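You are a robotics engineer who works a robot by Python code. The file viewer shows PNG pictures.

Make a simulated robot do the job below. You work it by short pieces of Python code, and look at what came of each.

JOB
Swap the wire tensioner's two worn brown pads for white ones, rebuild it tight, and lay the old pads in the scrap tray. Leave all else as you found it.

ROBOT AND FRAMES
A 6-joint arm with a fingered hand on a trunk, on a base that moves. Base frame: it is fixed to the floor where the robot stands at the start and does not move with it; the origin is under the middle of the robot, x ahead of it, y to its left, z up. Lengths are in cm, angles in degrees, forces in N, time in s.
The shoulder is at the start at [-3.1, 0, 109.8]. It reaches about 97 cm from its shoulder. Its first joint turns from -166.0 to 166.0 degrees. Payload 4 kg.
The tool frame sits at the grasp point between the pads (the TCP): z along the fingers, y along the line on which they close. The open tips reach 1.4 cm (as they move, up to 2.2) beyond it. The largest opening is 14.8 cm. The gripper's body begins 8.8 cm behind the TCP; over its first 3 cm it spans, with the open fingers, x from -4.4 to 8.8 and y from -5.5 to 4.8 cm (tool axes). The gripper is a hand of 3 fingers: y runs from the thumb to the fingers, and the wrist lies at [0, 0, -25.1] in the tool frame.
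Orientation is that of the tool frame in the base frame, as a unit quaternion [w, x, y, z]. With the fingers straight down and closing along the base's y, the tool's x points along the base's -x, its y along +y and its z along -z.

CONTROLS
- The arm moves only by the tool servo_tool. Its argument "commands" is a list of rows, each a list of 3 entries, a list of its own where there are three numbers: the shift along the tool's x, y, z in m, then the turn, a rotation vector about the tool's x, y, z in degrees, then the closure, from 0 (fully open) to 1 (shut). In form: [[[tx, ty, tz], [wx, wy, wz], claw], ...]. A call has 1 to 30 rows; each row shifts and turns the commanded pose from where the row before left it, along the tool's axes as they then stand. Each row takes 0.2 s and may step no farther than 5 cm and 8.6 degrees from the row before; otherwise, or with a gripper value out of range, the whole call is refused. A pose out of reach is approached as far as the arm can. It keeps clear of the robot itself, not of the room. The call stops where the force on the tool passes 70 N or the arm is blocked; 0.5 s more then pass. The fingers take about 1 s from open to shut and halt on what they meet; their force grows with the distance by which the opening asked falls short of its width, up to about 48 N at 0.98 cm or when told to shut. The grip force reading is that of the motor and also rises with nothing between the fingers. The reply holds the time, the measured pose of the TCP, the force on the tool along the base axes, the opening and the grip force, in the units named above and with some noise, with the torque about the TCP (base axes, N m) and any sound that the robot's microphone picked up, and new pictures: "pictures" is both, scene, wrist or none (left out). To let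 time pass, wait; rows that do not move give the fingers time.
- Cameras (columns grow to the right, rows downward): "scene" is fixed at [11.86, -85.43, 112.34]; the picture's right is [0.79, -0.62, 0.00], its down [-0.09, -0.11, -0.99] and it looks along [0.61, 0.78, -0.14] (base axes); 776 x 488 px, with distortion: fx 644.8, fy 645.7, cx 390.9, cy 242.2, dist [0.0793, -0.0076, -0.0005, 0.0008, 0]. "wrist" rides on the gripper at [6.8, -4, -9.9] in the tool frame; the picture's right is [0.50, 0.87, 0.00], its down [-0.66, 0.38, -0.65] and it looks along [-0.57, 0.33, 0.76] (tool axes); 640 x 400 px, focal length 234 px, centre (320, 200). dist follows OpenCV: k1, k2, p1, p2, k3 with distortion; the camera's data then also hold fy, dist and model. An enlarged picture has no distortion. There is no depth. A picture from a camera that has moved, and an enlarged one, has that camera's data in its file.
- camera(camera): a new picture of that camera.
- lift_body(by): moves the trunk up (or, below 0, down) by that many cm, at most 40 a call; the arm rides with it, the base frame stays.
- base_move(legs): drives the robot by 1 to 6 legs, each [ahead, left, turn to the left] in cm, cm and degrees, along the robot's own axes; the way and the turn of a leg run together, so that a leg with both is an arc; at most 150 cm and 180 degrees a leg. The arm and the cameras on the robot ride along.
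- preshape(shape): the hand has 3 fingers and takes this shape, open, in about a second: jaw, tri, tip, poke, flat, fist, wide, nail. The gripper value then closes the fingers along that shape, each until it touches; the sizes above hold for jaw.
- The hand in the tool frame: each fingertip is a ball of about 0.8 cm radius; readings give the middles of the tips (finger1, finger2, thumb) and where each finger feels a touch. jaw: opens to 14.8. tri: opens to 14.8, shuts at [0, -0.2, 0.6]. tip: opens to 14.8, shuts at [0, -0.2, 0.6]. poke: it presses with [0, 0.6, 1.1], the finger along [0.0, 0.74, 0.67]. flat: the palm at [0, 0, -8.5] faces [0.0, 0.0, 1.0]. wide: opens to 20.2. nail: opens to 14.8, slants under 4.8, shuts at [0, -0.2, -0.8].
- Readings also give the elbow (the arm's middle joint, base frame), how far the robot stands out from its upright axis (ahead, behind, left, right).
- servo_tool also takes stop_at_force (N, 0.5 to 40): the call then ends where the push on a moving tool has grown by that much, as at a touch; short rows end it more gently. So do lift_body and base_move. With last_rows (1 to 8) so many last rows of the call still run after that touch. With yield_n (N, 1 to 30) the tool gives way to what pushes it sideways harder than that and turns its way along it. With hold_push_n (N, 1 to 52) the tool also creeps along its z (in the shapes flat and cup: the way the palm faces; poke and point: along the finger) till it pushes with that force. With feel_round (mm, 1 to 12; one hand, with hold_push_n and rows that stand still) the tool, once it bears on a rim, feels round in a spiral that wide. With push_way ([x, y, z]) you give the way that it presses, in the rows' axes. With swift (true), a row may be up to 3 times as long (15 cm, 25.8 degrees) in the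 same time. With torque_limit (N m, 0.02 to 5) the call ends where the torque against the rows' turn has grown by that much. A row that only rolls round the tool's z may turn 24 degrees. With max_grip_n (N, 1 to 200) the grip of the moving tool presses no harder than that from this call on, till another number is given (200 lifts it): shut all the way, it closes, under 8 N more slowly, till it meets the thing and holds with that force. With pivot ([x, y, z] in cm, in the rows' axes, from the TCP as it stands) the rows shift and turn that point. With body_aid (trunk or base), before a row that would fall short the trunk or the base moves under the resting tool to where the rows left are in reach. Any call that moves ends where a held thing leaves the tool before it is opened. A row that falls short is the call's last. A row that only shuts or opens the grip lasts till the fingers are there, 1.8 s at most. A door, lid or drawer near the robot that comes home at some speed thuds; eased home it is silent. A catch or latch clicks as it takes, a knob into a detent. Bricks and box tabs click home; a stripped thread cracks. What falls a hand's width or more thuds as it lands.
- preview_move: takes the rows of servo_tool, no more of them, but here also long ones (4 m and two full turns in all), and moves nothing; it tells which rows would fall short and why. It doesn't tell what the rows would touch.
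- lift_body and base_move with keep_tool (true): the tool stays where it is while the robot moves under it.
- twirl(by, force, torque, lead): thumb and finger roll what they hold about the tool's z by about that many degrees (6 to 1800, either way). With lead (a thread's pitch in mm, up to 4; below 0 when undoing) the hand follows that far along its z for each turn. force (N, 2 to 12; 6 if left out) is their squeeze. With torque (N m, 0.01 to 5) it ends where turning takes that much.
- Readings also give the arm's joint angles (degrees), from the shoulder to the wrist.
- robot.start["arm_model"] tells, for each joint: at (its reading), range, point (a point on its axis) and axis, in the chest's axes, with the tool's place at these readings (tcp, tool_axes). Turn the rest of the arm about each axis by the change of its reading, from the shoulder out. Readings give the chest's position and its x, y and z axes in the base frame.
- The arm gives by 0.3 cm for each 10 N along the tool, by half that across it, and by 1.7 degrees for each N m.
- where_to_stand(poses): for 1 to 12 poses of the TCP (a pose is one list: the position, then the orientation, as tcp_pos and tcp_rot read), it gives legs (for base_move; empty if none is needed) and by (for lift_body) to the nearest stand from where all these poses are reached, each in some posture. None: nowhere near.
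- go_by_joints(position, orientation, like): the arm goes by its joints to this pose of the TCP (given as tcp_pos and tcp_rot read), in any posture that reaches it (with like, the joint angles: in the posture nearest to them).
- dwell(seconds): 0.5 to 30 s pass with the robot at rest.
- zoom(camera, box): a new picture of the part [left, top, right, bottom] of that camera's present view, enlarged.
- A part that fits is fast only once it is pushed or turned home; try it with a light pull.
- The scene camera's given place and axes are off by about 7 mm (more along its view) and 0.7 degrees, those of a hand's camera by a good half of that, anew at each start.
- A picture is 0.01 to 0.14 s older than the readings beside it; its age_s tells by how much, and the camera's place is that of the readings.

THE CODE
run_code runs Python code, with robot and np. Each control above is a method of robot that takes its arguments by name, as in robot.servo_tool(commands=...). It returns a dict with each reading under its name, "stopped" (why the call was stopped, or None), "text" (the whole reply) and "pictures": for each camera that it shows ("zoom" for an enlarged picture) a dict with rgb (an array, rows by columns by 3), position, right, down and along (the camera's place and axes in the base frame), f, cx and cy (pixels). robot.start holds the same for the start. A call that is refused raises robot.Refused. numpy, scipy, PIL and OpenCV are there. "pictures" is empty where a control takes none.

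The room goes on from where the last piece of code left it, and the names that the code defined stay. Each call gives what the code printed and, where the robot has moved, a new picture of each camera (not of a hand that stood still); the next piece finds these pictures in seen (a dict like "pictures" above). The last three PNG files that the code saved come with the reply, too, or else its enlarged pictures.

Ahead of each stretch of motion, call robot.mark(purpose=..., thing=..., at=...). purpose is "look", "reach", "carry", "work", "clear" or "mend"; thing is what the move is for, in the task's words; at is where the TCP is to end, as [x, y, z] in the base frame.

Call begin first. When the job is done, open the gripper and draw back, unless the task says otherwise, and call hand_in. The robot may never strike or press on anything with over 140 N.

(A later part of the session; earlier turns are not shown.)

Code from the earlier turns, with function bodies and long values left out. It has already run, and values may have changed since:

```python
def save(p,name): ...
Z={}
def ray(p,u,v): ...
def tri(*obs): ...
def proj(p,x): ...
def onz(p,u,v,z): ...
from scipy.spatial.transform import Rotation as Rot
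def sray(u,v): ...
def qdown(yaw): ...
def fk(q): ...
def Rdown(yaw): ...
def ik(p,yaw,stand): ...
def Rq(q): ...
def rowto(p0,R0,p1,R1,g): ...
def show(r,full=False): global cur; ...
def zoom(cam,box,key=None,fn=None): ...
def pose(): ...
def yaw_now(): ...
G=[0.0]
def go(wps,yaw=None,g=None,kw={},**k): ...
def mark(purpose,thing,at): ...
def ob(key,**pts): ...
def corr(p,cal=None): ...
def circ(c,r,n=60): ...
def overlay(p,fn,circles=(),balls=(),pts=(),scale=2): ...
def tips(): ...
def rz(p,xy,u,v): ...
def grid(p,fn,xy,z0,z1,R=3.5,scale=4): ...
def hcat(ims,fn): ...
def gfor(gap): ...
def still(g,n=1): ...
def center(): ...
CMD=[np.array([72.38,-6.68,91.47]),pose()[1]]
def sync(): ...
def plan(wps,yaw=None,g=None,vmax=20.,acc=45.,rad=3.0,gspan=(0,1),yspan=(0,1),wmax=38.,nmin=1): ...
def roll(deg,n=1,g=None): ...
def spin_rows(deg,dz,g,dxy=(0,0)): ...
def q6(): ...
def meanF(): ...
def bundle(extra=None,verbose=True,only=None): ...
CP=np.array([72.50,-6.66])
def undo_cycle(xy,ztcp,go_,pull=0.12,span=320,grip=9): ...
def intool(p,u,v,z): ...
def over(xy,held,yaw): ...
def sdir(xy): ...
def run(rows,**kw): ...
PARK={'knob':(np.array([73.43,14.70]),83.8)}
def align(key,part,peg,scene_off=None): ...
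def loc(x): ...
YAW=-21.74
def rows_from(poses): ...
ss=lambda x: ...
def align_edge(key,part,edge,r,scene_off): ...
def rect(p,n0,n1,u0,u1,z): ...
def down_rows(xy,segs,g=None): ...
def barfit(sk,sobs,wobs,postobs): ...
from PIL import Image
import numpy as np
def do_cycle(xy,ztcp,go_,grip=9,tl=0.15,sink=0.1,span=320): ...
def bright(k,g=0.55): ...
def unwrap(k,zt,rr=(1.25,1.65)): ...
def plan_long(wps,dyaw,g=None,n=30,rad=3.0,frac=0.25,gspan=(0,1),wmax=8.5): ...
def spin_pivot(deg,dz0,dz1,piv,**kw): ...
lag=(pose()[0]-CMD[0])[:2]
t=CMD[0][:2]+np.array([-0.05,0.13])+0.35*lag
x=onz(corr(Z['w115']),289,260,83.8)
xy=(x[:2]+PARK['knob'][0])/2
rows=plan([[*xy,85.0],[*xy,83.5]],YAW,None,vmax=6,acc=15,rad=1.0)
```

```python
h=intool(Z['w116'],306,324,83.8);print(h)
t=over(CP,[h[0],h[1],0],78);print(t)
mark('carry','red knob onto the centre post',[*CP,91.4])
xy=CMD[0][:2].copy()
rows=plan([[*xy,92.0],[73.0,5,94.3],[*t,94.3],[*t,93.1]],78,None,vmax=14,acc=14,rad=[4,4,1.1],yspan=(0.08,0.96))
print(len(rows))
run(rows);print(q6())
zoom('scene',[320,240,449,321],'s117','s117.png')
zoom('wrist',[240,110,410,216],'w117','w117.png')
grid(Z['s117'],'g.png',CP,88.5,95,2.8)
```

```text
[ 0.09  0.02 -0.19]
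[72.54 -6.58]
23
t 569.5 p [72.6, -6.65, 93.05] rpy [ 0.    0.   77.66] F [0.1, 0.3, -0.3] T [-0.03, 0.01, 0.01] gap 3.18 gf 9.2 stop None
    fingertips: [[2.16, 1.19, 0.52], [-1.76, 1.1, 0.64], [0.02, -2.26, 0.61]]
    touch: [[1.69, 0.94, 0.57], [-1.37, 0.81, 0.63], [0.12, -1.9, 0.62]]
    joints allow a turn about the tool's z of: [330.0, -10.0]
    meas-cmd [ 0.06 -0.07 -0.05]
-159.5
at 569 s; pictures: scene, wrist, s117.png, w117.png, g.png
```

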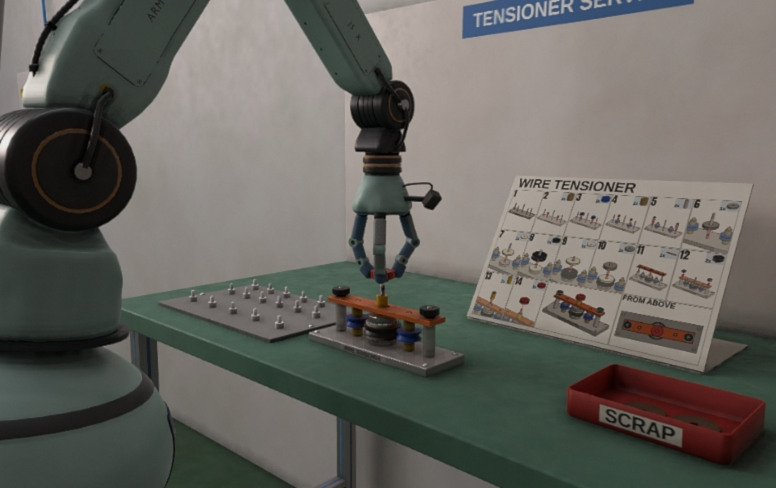

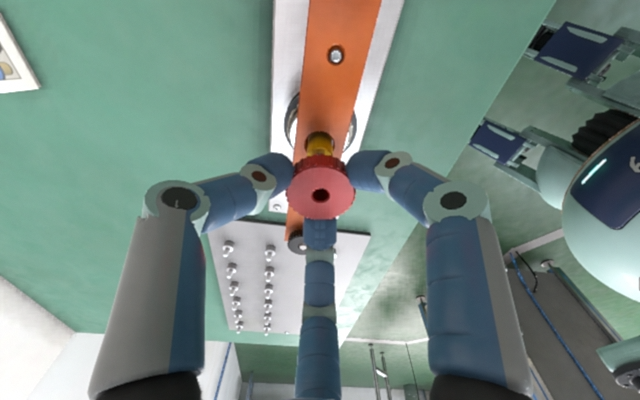

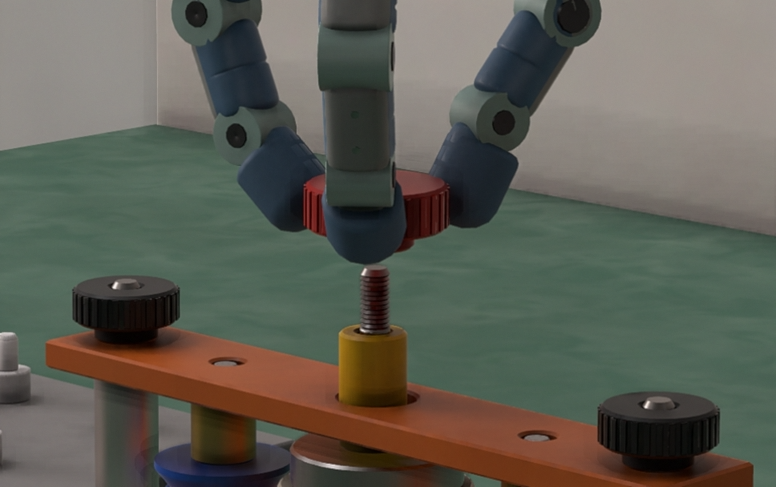

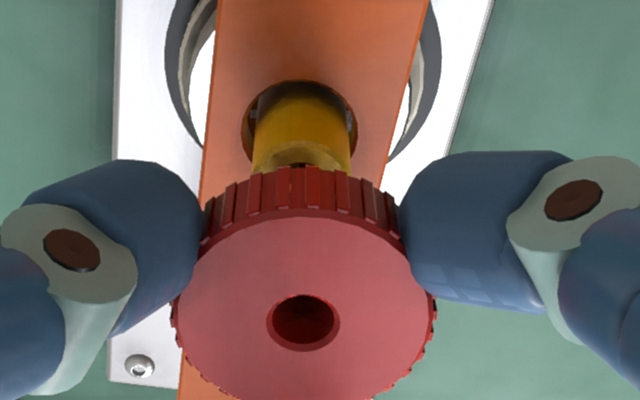

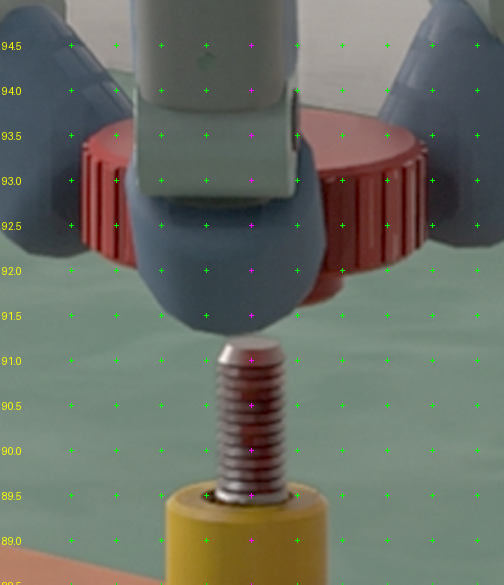

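```python
d=align_edge('w117',(303,323,93.42),(299.5,80,87.7),1.1,0.03)
lag=(pose()[0]-CMD[0])[:2]
t=CMD[0][:2]-d+0.35*lag
print(t)
if np.linalg.norm(d)<0.2:
    r=run(down_rows(t,[(92.8,0.5),(91.15,0.8)]),stop_at_force=3.5)
zoom('scene',[320,240,449,321],'s118','s118.png')
zoom('wrist',[240,110,410,216],'w118','w118.png')
grid(Z['s118'],'g.png',CP,88.5,95,2.8)
```

```text
part [72.48 -6.66] peg [72.57 -6.62] offset [-0.1  -0.04] scene-right -0.05
fused [-0.07 -0.12]
[72.63 -6.48]
t 572.6 p [72.71, -6.41, 91.38] rpy [ 0.    0.   77.66] F [-0.7, 1.0, 0.6] T [0.03, 0.01, 0.0] gap 3.22 gf 8.7 stop None
    fingertips: [[2.14, 1.34, 0.53], [-1.89, 1.11, 0.62], [0.02, -2.26, 0.61]]
    touch: [[1.75, 1.0, 0.5], [-1.44, 0.8, 0.56], [0.1, -1.8, 0.54]]
    joints allow a turn about the tool's z of: [330.0, -10.0]
    meas-cmd [0.08 0.07 0.23]
at 573 s; pictures: scene, wrist, s118.png, w118.png, g.png
```

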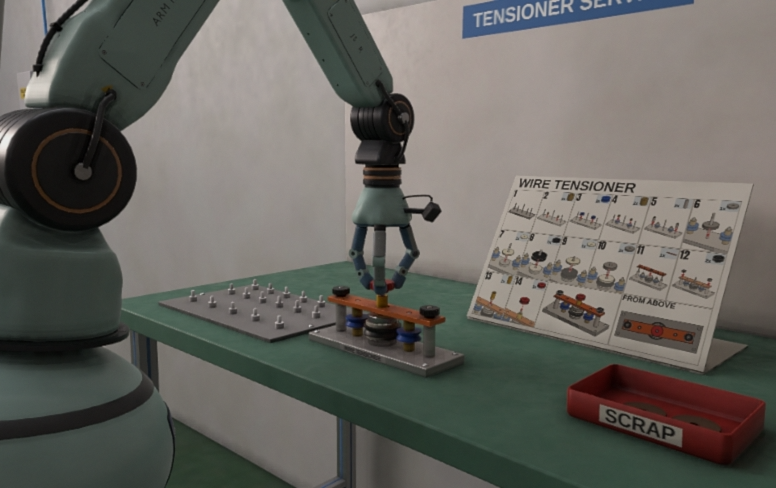

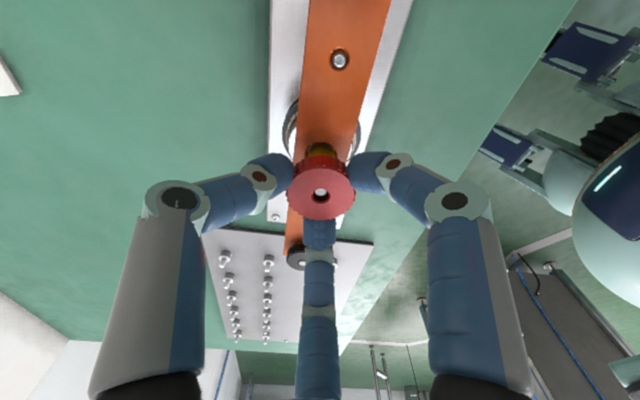

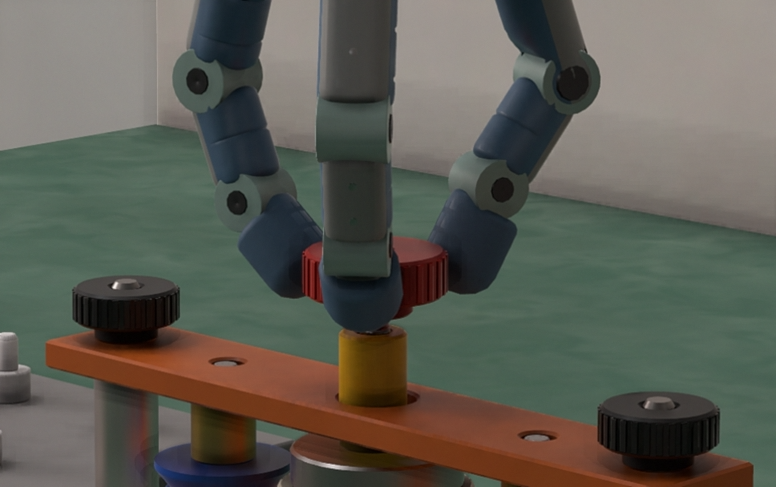

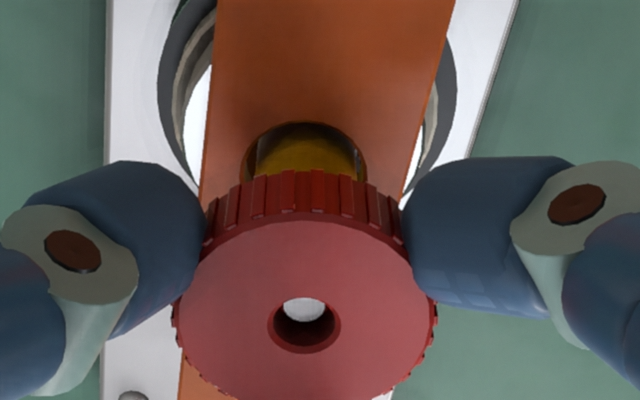

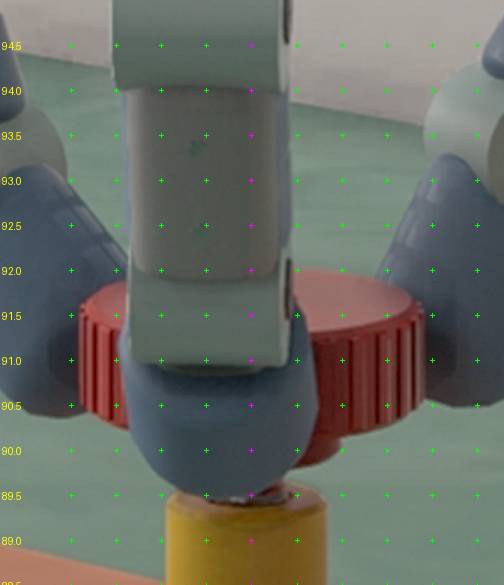

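```python
c,rad=center();p,R=pose();piv=R.inv().apply(c-p);print(c,rad,piv)
mark('work','screw the red knob down',[*CP,90.9])
r=spin_pivot(160-q6(),-0.14,-0.05,piv,torque_limit=0.25)
print(q6(),center())
zoom('scene',[320,240,449,321],'s119','s119.png')
grid(Z['s119'],'g.png',CP,88.5,95,2.8)
```

```text
[72.61 -6.58 90.79] 2.3296530796201798 [0.19 0.06 0.59]
t 576.3 p [72.55, -6.37, 91.16] rpy [ -0.1   -0.06 118.41] F [1.0, 0.6, 3.4] T [0.05, -0.04, 0.05] gap 3.3 gf 9.7 stop None
    fingertips: [[2.1, 1.17, 0.51], [-1.89, 1.11, 0.62], [-0.01, -2.27, 0.49]]
    touch: [[1.62, 0.96, 0.49], [-1.41, 0.81, 0.56], [0.09, -1.8, 0.5]]
    joints allow a turn about the tool's z of: [10.0, -330.0]
    meas-cmd [-0.08  0.11  0.2 ]
    meas-cmd (pivot) [0.06 0.09 0.2 ]
159.6 (array([72.59, -6.48, 90.62]), 2.2899946660130452)
at 576 s; pictures: scene, wrist, s119.png, g.png
```

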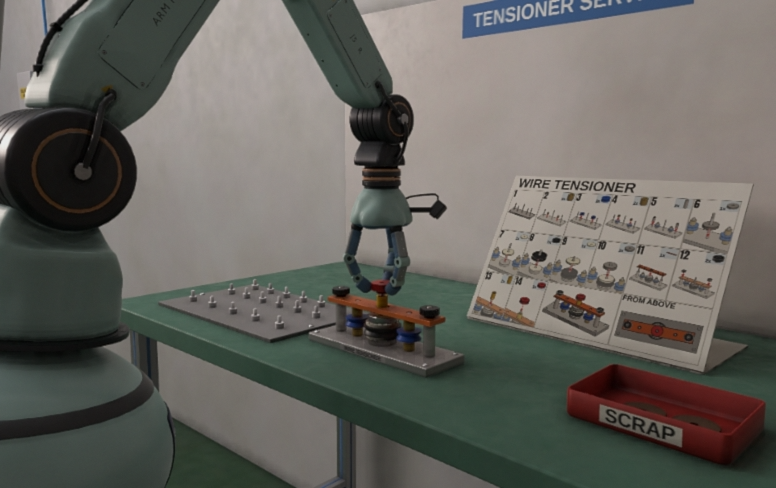

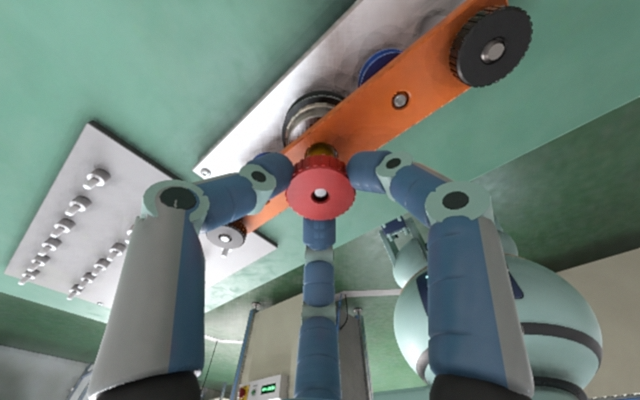

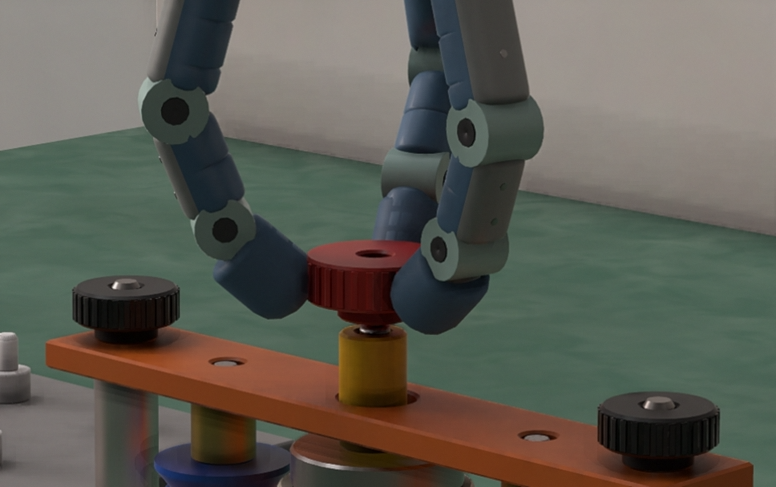

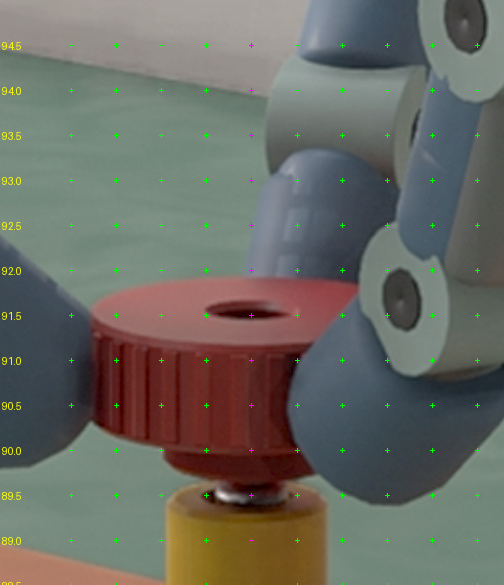

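```python
xyC=np.array([72.53,-6.6])
for z in (91.1,91.0,90.92):
    r=do_cycle(xyC,z,gfor(4.8),sink=0.08)
    if r['stopped']: break
zoom('scene',[320,240,449,321],'s120','s120.png')
grid(Z['s120'],'g.png',CP,88.5,95,2.8)
```

```text
t 582.1 p [72.57, -6.51, 91.23] rpy [ 0.16  0.02 77.82] F [0.4, -0.4, 0.3] T [0.0, -0.05, 0.01] gap 3.36 gf 6.2 stop None
    fingertips: [[2.01, 1.22, 0.58], [-2.03, 1.05, 0.48], [-0.05, -2.54, 0.59]]
    touch: [[1.59, 0.94, 0.5], [-1.48, 0.79, 0.48], [0.08, -1.97, 0.62]]
    joints allow a turn about the tool's z of: [330.0, -10.0]
    meas-cmd [0.04 0.09 0.13]
t 585.8 p [72.58, -6.65, 90.98] rpy [  0.12  -0.2  117.9 ] F [-0.5, -2.2, -0.4] T [-0.01, 0.02, -0.01] gap 3.34 gf 7.9 stop None
    fingertips: [[1.95, 1.27, 0.62], [-2.11, 1.25, 0.54], [-0.01, -2.42, 0.51]]
    touch: [[1.48, 0.92, 0.62], [-1.5, 0.9, 0.63], [0.01, -1.77, 0.53]]
    joints allow a turn about the tool's z of: [10.0, -330.0]
    meas-cmd [ 0.05 -0.05 -0.04]
  stroke 319.7 centre (array([72.56, -6.57, 90.42]), 2.4001851321751437)
t 591.7 p [72.61, -6.66, 90.96] rpy [ 0.09 -0.07 77.66] F [0.6, -0.8, -1.0] T [0.0, -0.05, -0.03] gap 3.11 gf 6.5 stop None
    fingertips: [[1.96, 1.18, 0.54], [-2.11, 1.25, 0.54], [0.04, -2.35, 0.61]]
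    touch: [[1.47, 0.87, 0.54], [-1.63, 0.78, 0.62], [-0.02, -1.76, 0.61]]
    joints allow a turn about the tool's z of: [330.0, -10.0]
    meas-cmd [ 0.08 -0.06 -0.04]
t 596.0 p [72.65, -6.66, 90.95] rpy [ -0.04  -0.16 117.9 ] F [-0.9, -0.6, -0.4] T [0.01, 0.0, -0.02] gap 3.11 gf 6.2 stop None
    fingertips: [[1.96, 1.18, 0.54], [-2.18, 1.17, 0.61], [0.04, -2.35, 0.61]]
    touch: [[1.53, 0.87, 0.59], [-1.69, 0.83, 0.6], [-0.17, -1.86, 0.51]]
    joints allow a turn about the tool's z of: [10.0, -330.0]
    meas-cmd [ 0.12 -0.06  0.03]
  stroke 319.7 centre (array([72.58, -6.57, 90.36]), 2.3718479487304935)
t 601.7 p [72.61, -6.48, 91.18] rpy [-0.16 -0.02 77.5 ] F [2.1, 0.0, 0.0] T [-0.01, 0.01, 0.0] gap 3.02 gf 6.5 stop None
    fingertips: [[2.1, 1.21, 0.57], [-2.09, 1.16, 0.59], [0.04, -2.35, 0.61]]
    touch: [[1.6, 0.97, 0.64], [-1.51, 0.83, 0.62], [-0.12, -1.75, 0.6]]
    joints allow a turn about the tool's z of: [330.0, -10.0]
    meas-cmd [0.08 0.12 0.26]
t 605.9 p [72.4, -6.6, 90.88] rpy [ -0.24  -0.27 118.41] F [0.5, -0.3, 2.8] T [-0.02, -0.02, 0.05] gap 2.99 gf 8.9 stop None
    fingertips: [[2.0, 1.3, 0.58], [-2.09, 1.16, 0.59], [-0.02, -2.35, 0.58]]
    touch: [[1.45, 1.05, 0.57], [-1.63, 0.88, 0.53], [-0.12, -1.77, 0.69]]
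    joints allow a turn about the tool's z of: [10.0, -330.0]
    meas-cmd [-0.13  0.    0.04]
  stroke 318.6 centre (array([72.38, -6.6 , 90.3 ]), 2.3750049799632973)
at 606 s; pictures: scene, wrist, s120.png, g.png
```

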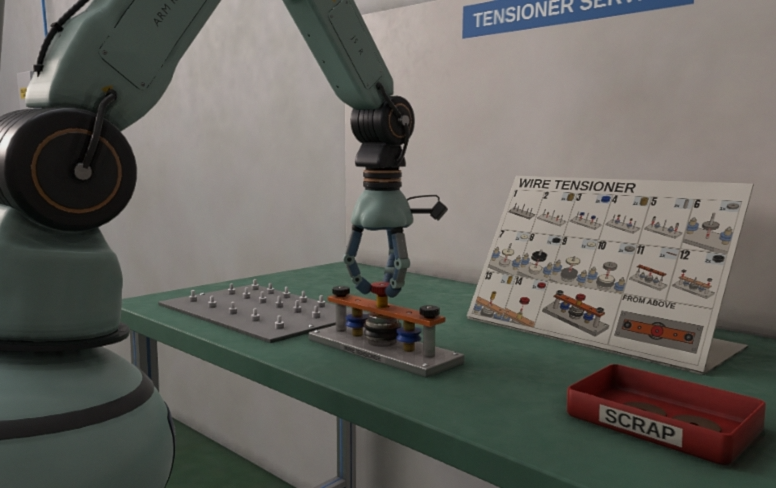

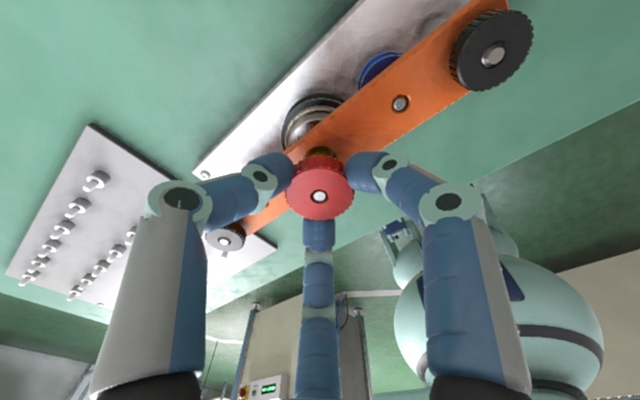

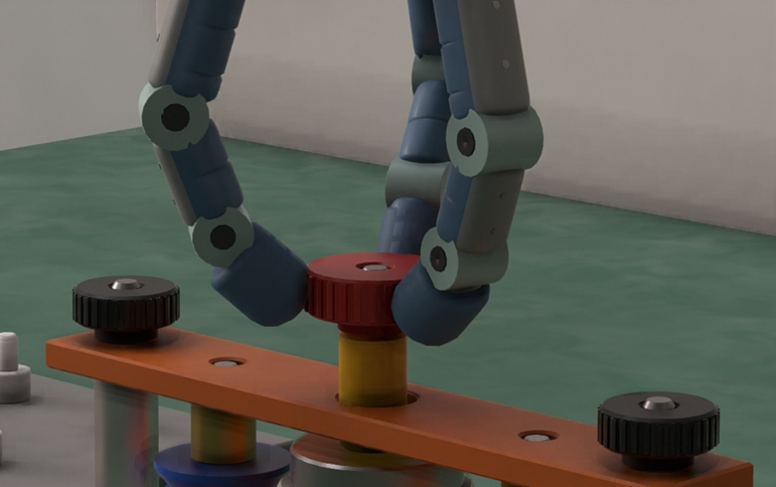

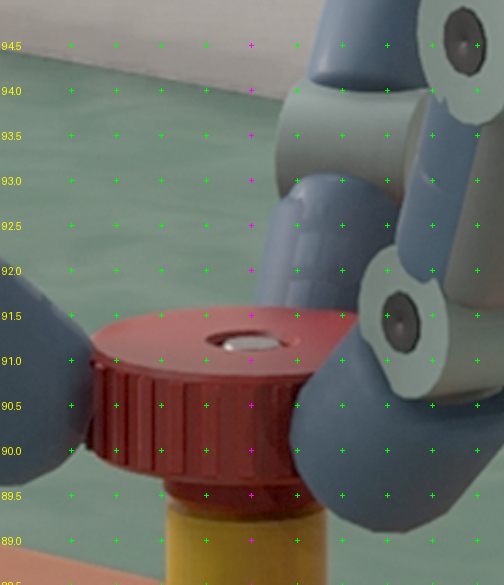

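```python
r=do_cycle(xyC,90.82,gfor(4.8),grip=13,tl=0.2,sink=0.06)
zoom('scene',[360,272,404,301],'k0');zoom('wrist',[275,155,365,215],'kw0')
hcat([bright('k0',0.6),bright('kw0',0.7)],'n.png')
zoom('scene',[320,240,449,321],'s121','s121.png')
grid(Z['s121'],'g.png',CP,88.5,95,2.8)
```

```text
t 611.6 p [72.56, -6.44, 90.92] rpy [ 0.02 -0.16 77.82] F [1.3, -0.6, -0.1] T [0.0, -0.02, -0.02] gap 2.99 gf 8.6 stop None
    fingertips: [[2.1, 1.22, 0.62], [-1.93, 1.06, 0.56], [-0.07, -2.39, 0.63]]
    touch: [[1.64, 0.99, 0.67], [-1.51, 0.9, 0.63], [-0.01, -1.82, 0.58]]
    joints allow a turn about the tool's z of: [330.0, -10.0]
    meas-cmd [0.03 0.16 0.1 ]
t 614.9 p [72.86, -6.66, 90.8] rpy [ -0.24   0.1  172.32] F [5.2, -2.7, -0.2] T [-0.04, 0.05, 0.11] gap 2.97 gf 12.8 stop stopped in row 14: the torque grew by the amount asked; the commanded pose is now the measured one
    fingertips: [[1.83, 1.19, 0.59], [-1.97, 1.45, 0.49], [0.0, -2.2, 0.67]]
    touch: [[1.26, 0.88, 0.61], [-1.59, 1.17, 0.61], [-0.17, -1.67, 0.61]]
    joints allow a turn about the tool's z of: [60.0, -270.0]
    stopped in row 14: the torque grew by the amount asked; the commanded pose is now the measured one
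    meas-cmd [ 0.33 -0.06  0.01]
  stroke 265.4 centre (array([72.7 , -6.71, 90.22]), 2.278336771448775)
at 615 s; pictures: scene, wrist, n.png, s121.png, g.png
```

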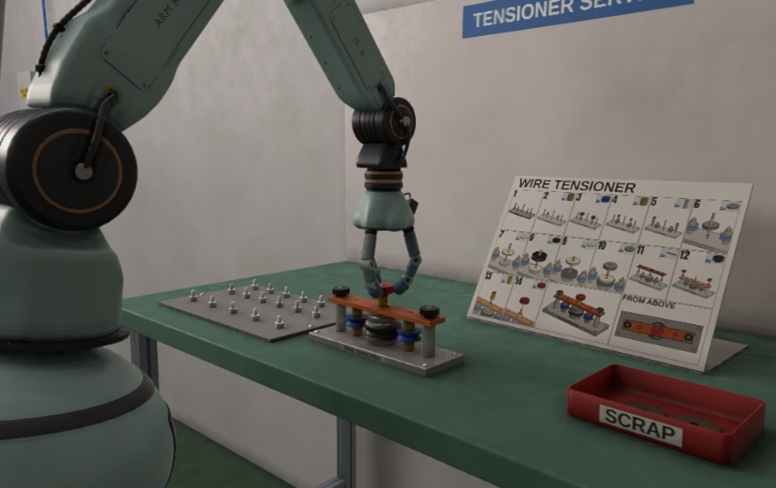

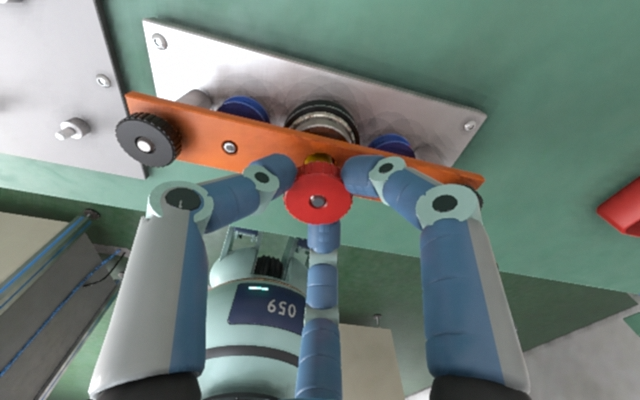

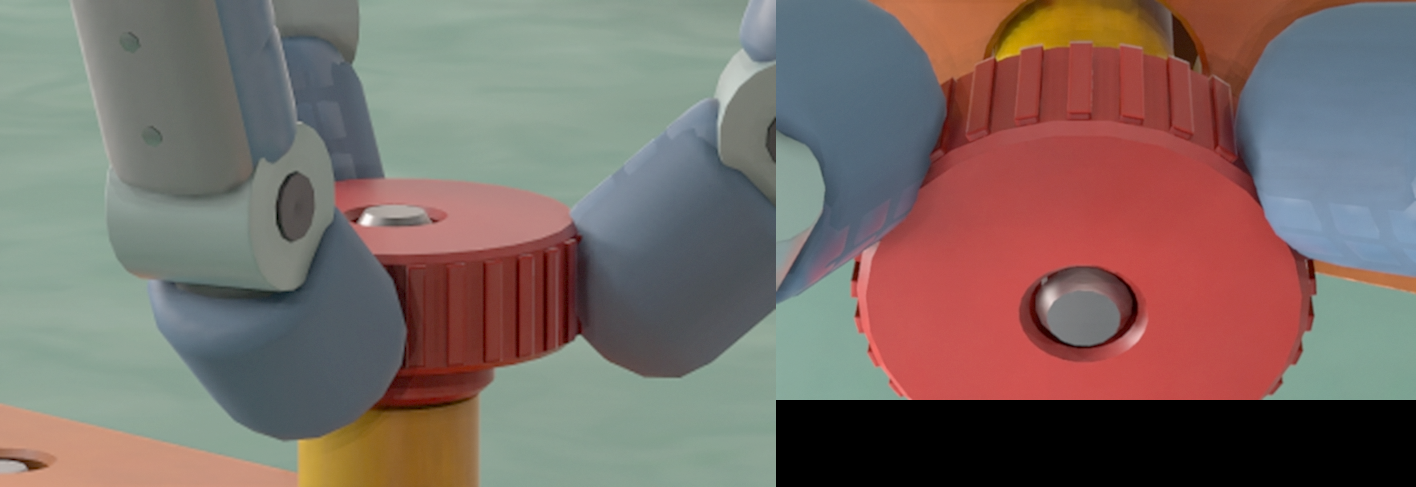

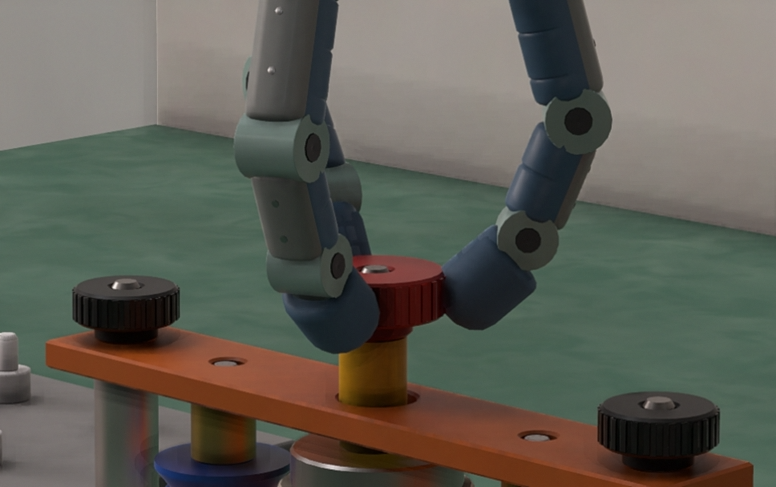

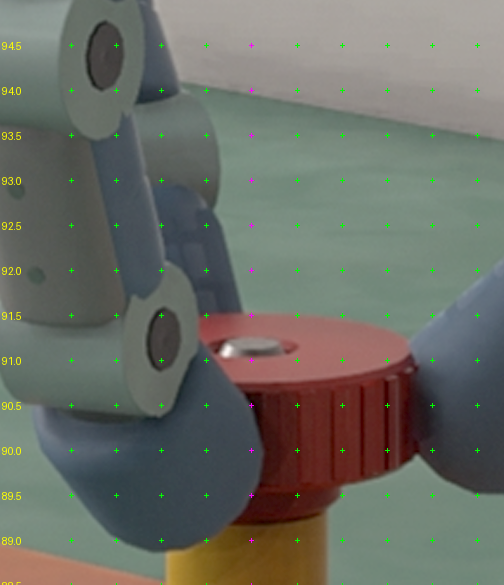

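```python
CMD[0]=pose()[0].copy();CMD[1]=pose()[1]
rows=[[[0.,0.,0.],[0.,0.,2.5],1.0]]*8
r=run(rows,torque_limit=0.24,max_grip_n=15)
print(q6())
zoom('scene',[360,272,404,301],'k1')
hcat([bright(k,0.55).crop((300,150,650,430)).resize((700,560)) for k in ('k0','k1')],'n.png')
```

```text
t 616.7 p [72.75, -6.55, 90.86] rpy [ -0.11  -0.02 163.79] F [-0.8, -3.5, -0.5] T [0.0, 0.02, 0.33] gap 2.91 gf 14.7 stop stopped in row 5: the torque grew by the amount asked; the commanded pose is now the measured one
    fingertips: [[1.87, 1.06, 0.55], [-1.97, 1.38, 0.56], [0.0, -2.2, 0.67]]
    touch: [[1.29, 0.86, 0.58], [-1.69, 1.03, 0.55], [-0.06, -1.77, 0.58]]
    joints allow a turn about the tool's z of: [50.0, -280.0]
    stopped in row 5: the torque grew by the amount asked; the commanded pose is now the measured one
    meas-cmd [-0.11  0.11  0.06]
113.8
at 617 s; pictures: scene, wrist, n.png
```

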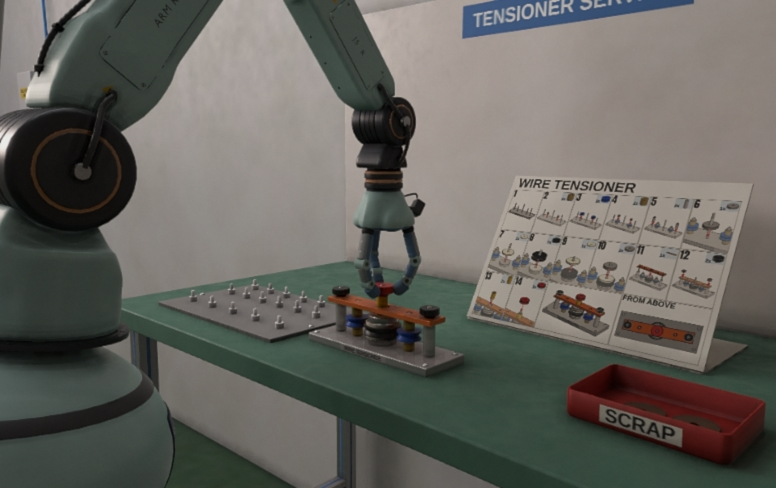

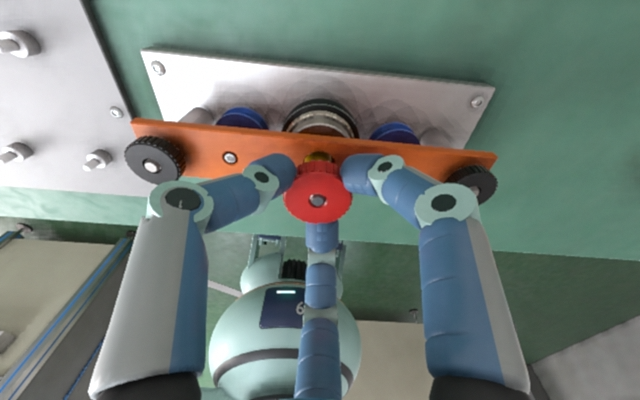

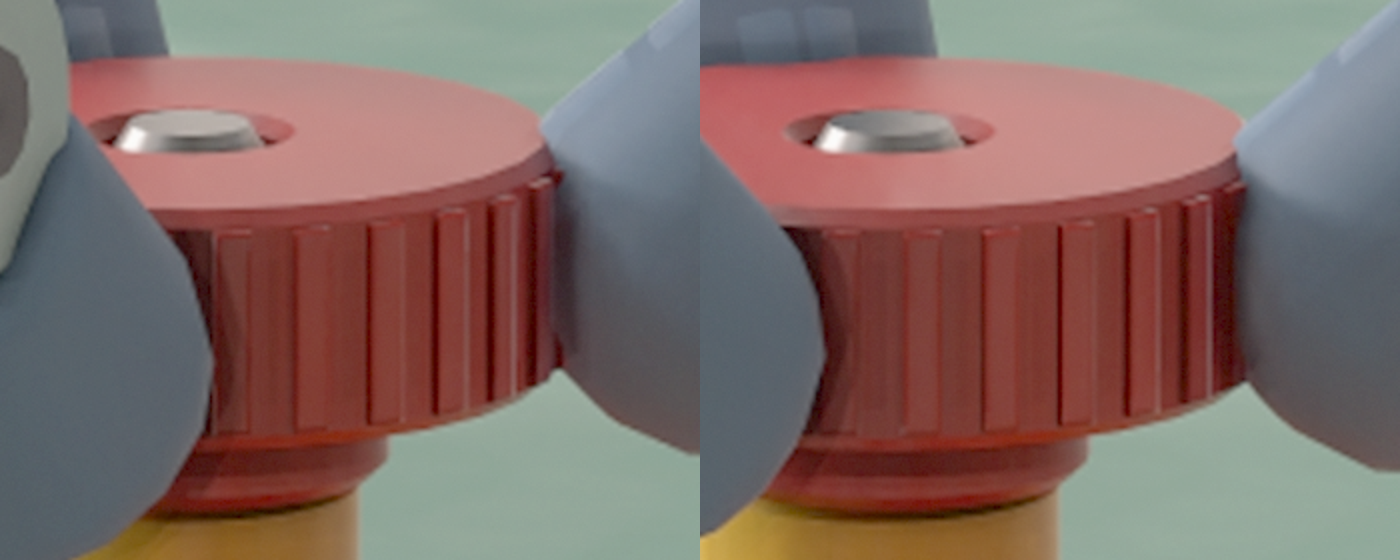

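```python
mark('clear','red knob',[62,-8,108])
CMD[0]=pose()[0].copy();CMD[1]=pose()[1]
rows=still(gfor(5.5));G[0]=gfor(5.5)
rows=rows+plan([[*CMD[0][:2],100.0],[62,-8,108]],yaw_now(),0.0,vmax=16,acc=25,rad=5,gspan=(0.15,0.9))
run(rows,max_grip_n=200)
zoom('scene',[320,275,449,356],'s122','s122.png')
ref=Z['s0c'];print(ref['rgb'].shape,ref['f'],ref['cx'],ref['cy'],Z['s122']['f'],Z['s122']['cx'],Z['s122']['cy'])
hcat([bright('s0c',0.75),bright('s122',0.75)],'cmp.png')
zoom('scene',[555,345,776,484],'t122','t122.png')
```

```text
t 620.4 p [62.06, -7.85, 107.86] rpy [ -0.23  -0.03 163.56] F [-0.1, 0.2, -0.2] T [0.01, 0.02, -0.02] gap 14.79 gf 0.1 stop None
    fingertips: [[7.08, 4.13, 0.59], [-7.09, 4.15, 0.56], [0.14, -8.2, 0.59]]
    joints allow a turn about the tool's z of: [50.0, -280.0]
    meas-cmd [ 0.06  0.15 -0.14]
(487, 776, 3) 3883.0 426.3 -196.3 3883.0 426.3 -196.3
at 620 s; pictures: scene, wrist, s122.png, cmp.png, t122.png
```

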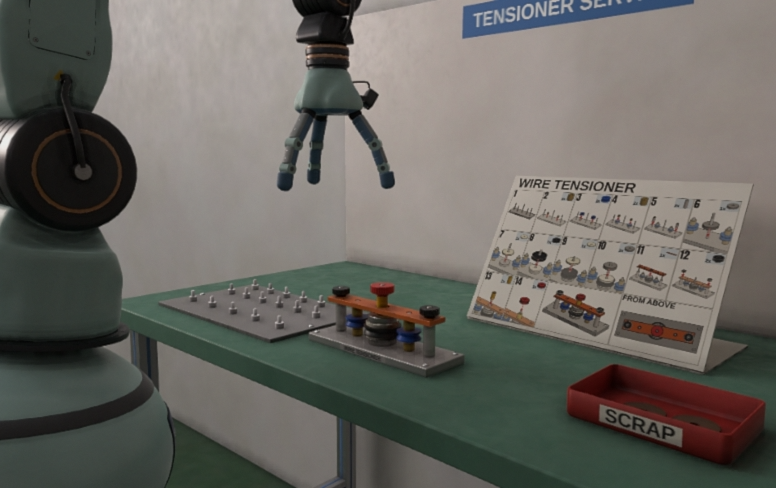

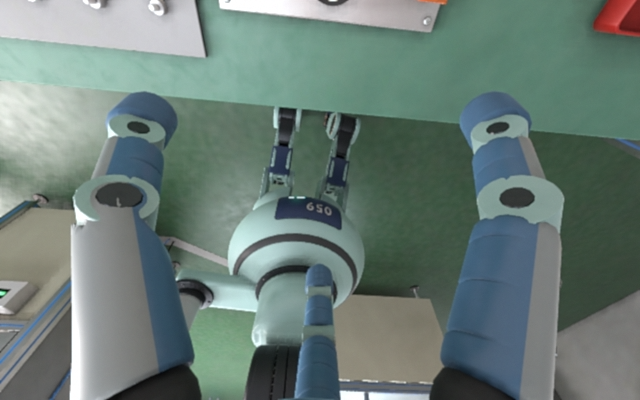

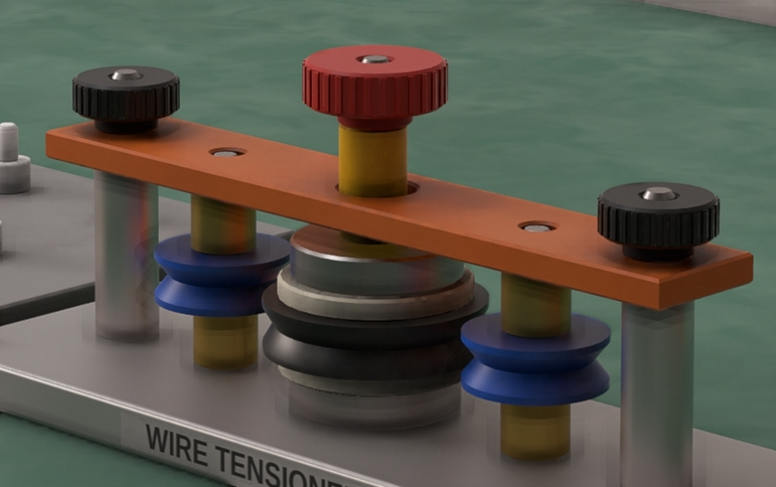

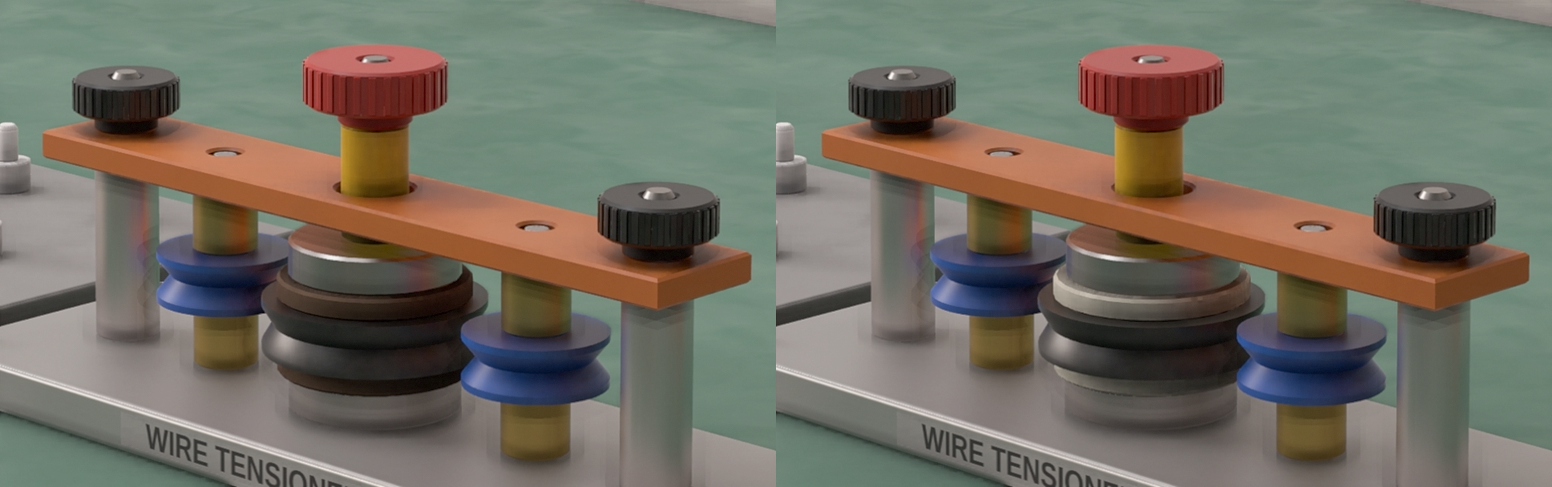

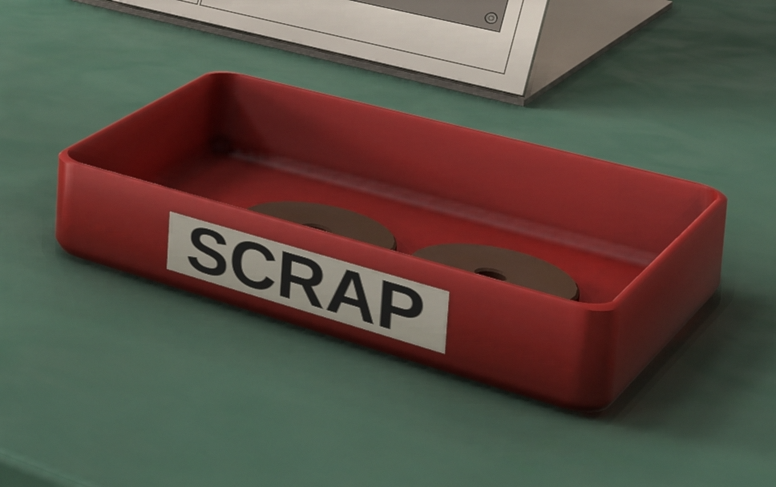

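```python
a=np.asarray(robot.start['pictures']['scene']['rgb']) if 'pictures' in robot.start and 'scene' in robot.start['pictures'] else None
b=np.asarray(robot.camera(camera='scene')['pictures']['scene']['rgb'])
print(None if a is None else a.shape,b.shape)
if a is not None:
    d=np.abs(a.astype(float)/a[200:,450:].mean()-b.astype(float)/b[200:,450:].mean()).sum(-1)
    Image.fromarray(np.vstack([a[160:],b[160:],np.repeat(np.clip(d[160:]*160,0,255)[...,None],3,-1).astype(np.uint8)])).save('diff.png')
```

```text
(488, 776, 3) (488, 776, 3)
at 620 s; pictures: diff.png
```

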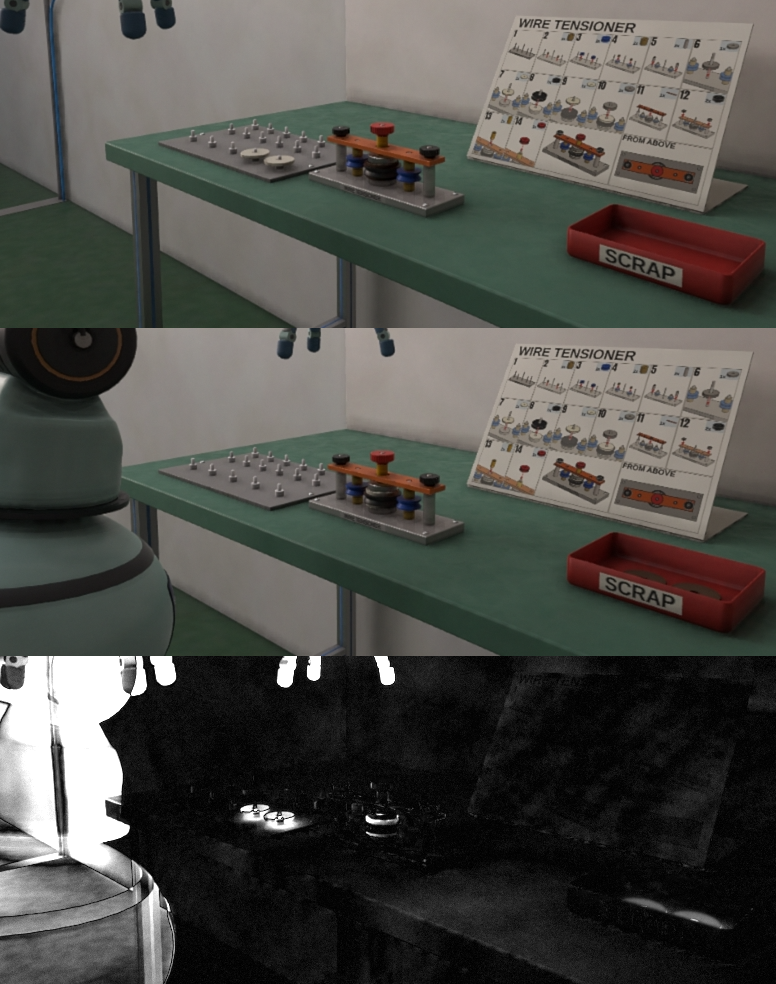

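Request:
hand_in()

```text
Handed in.
```

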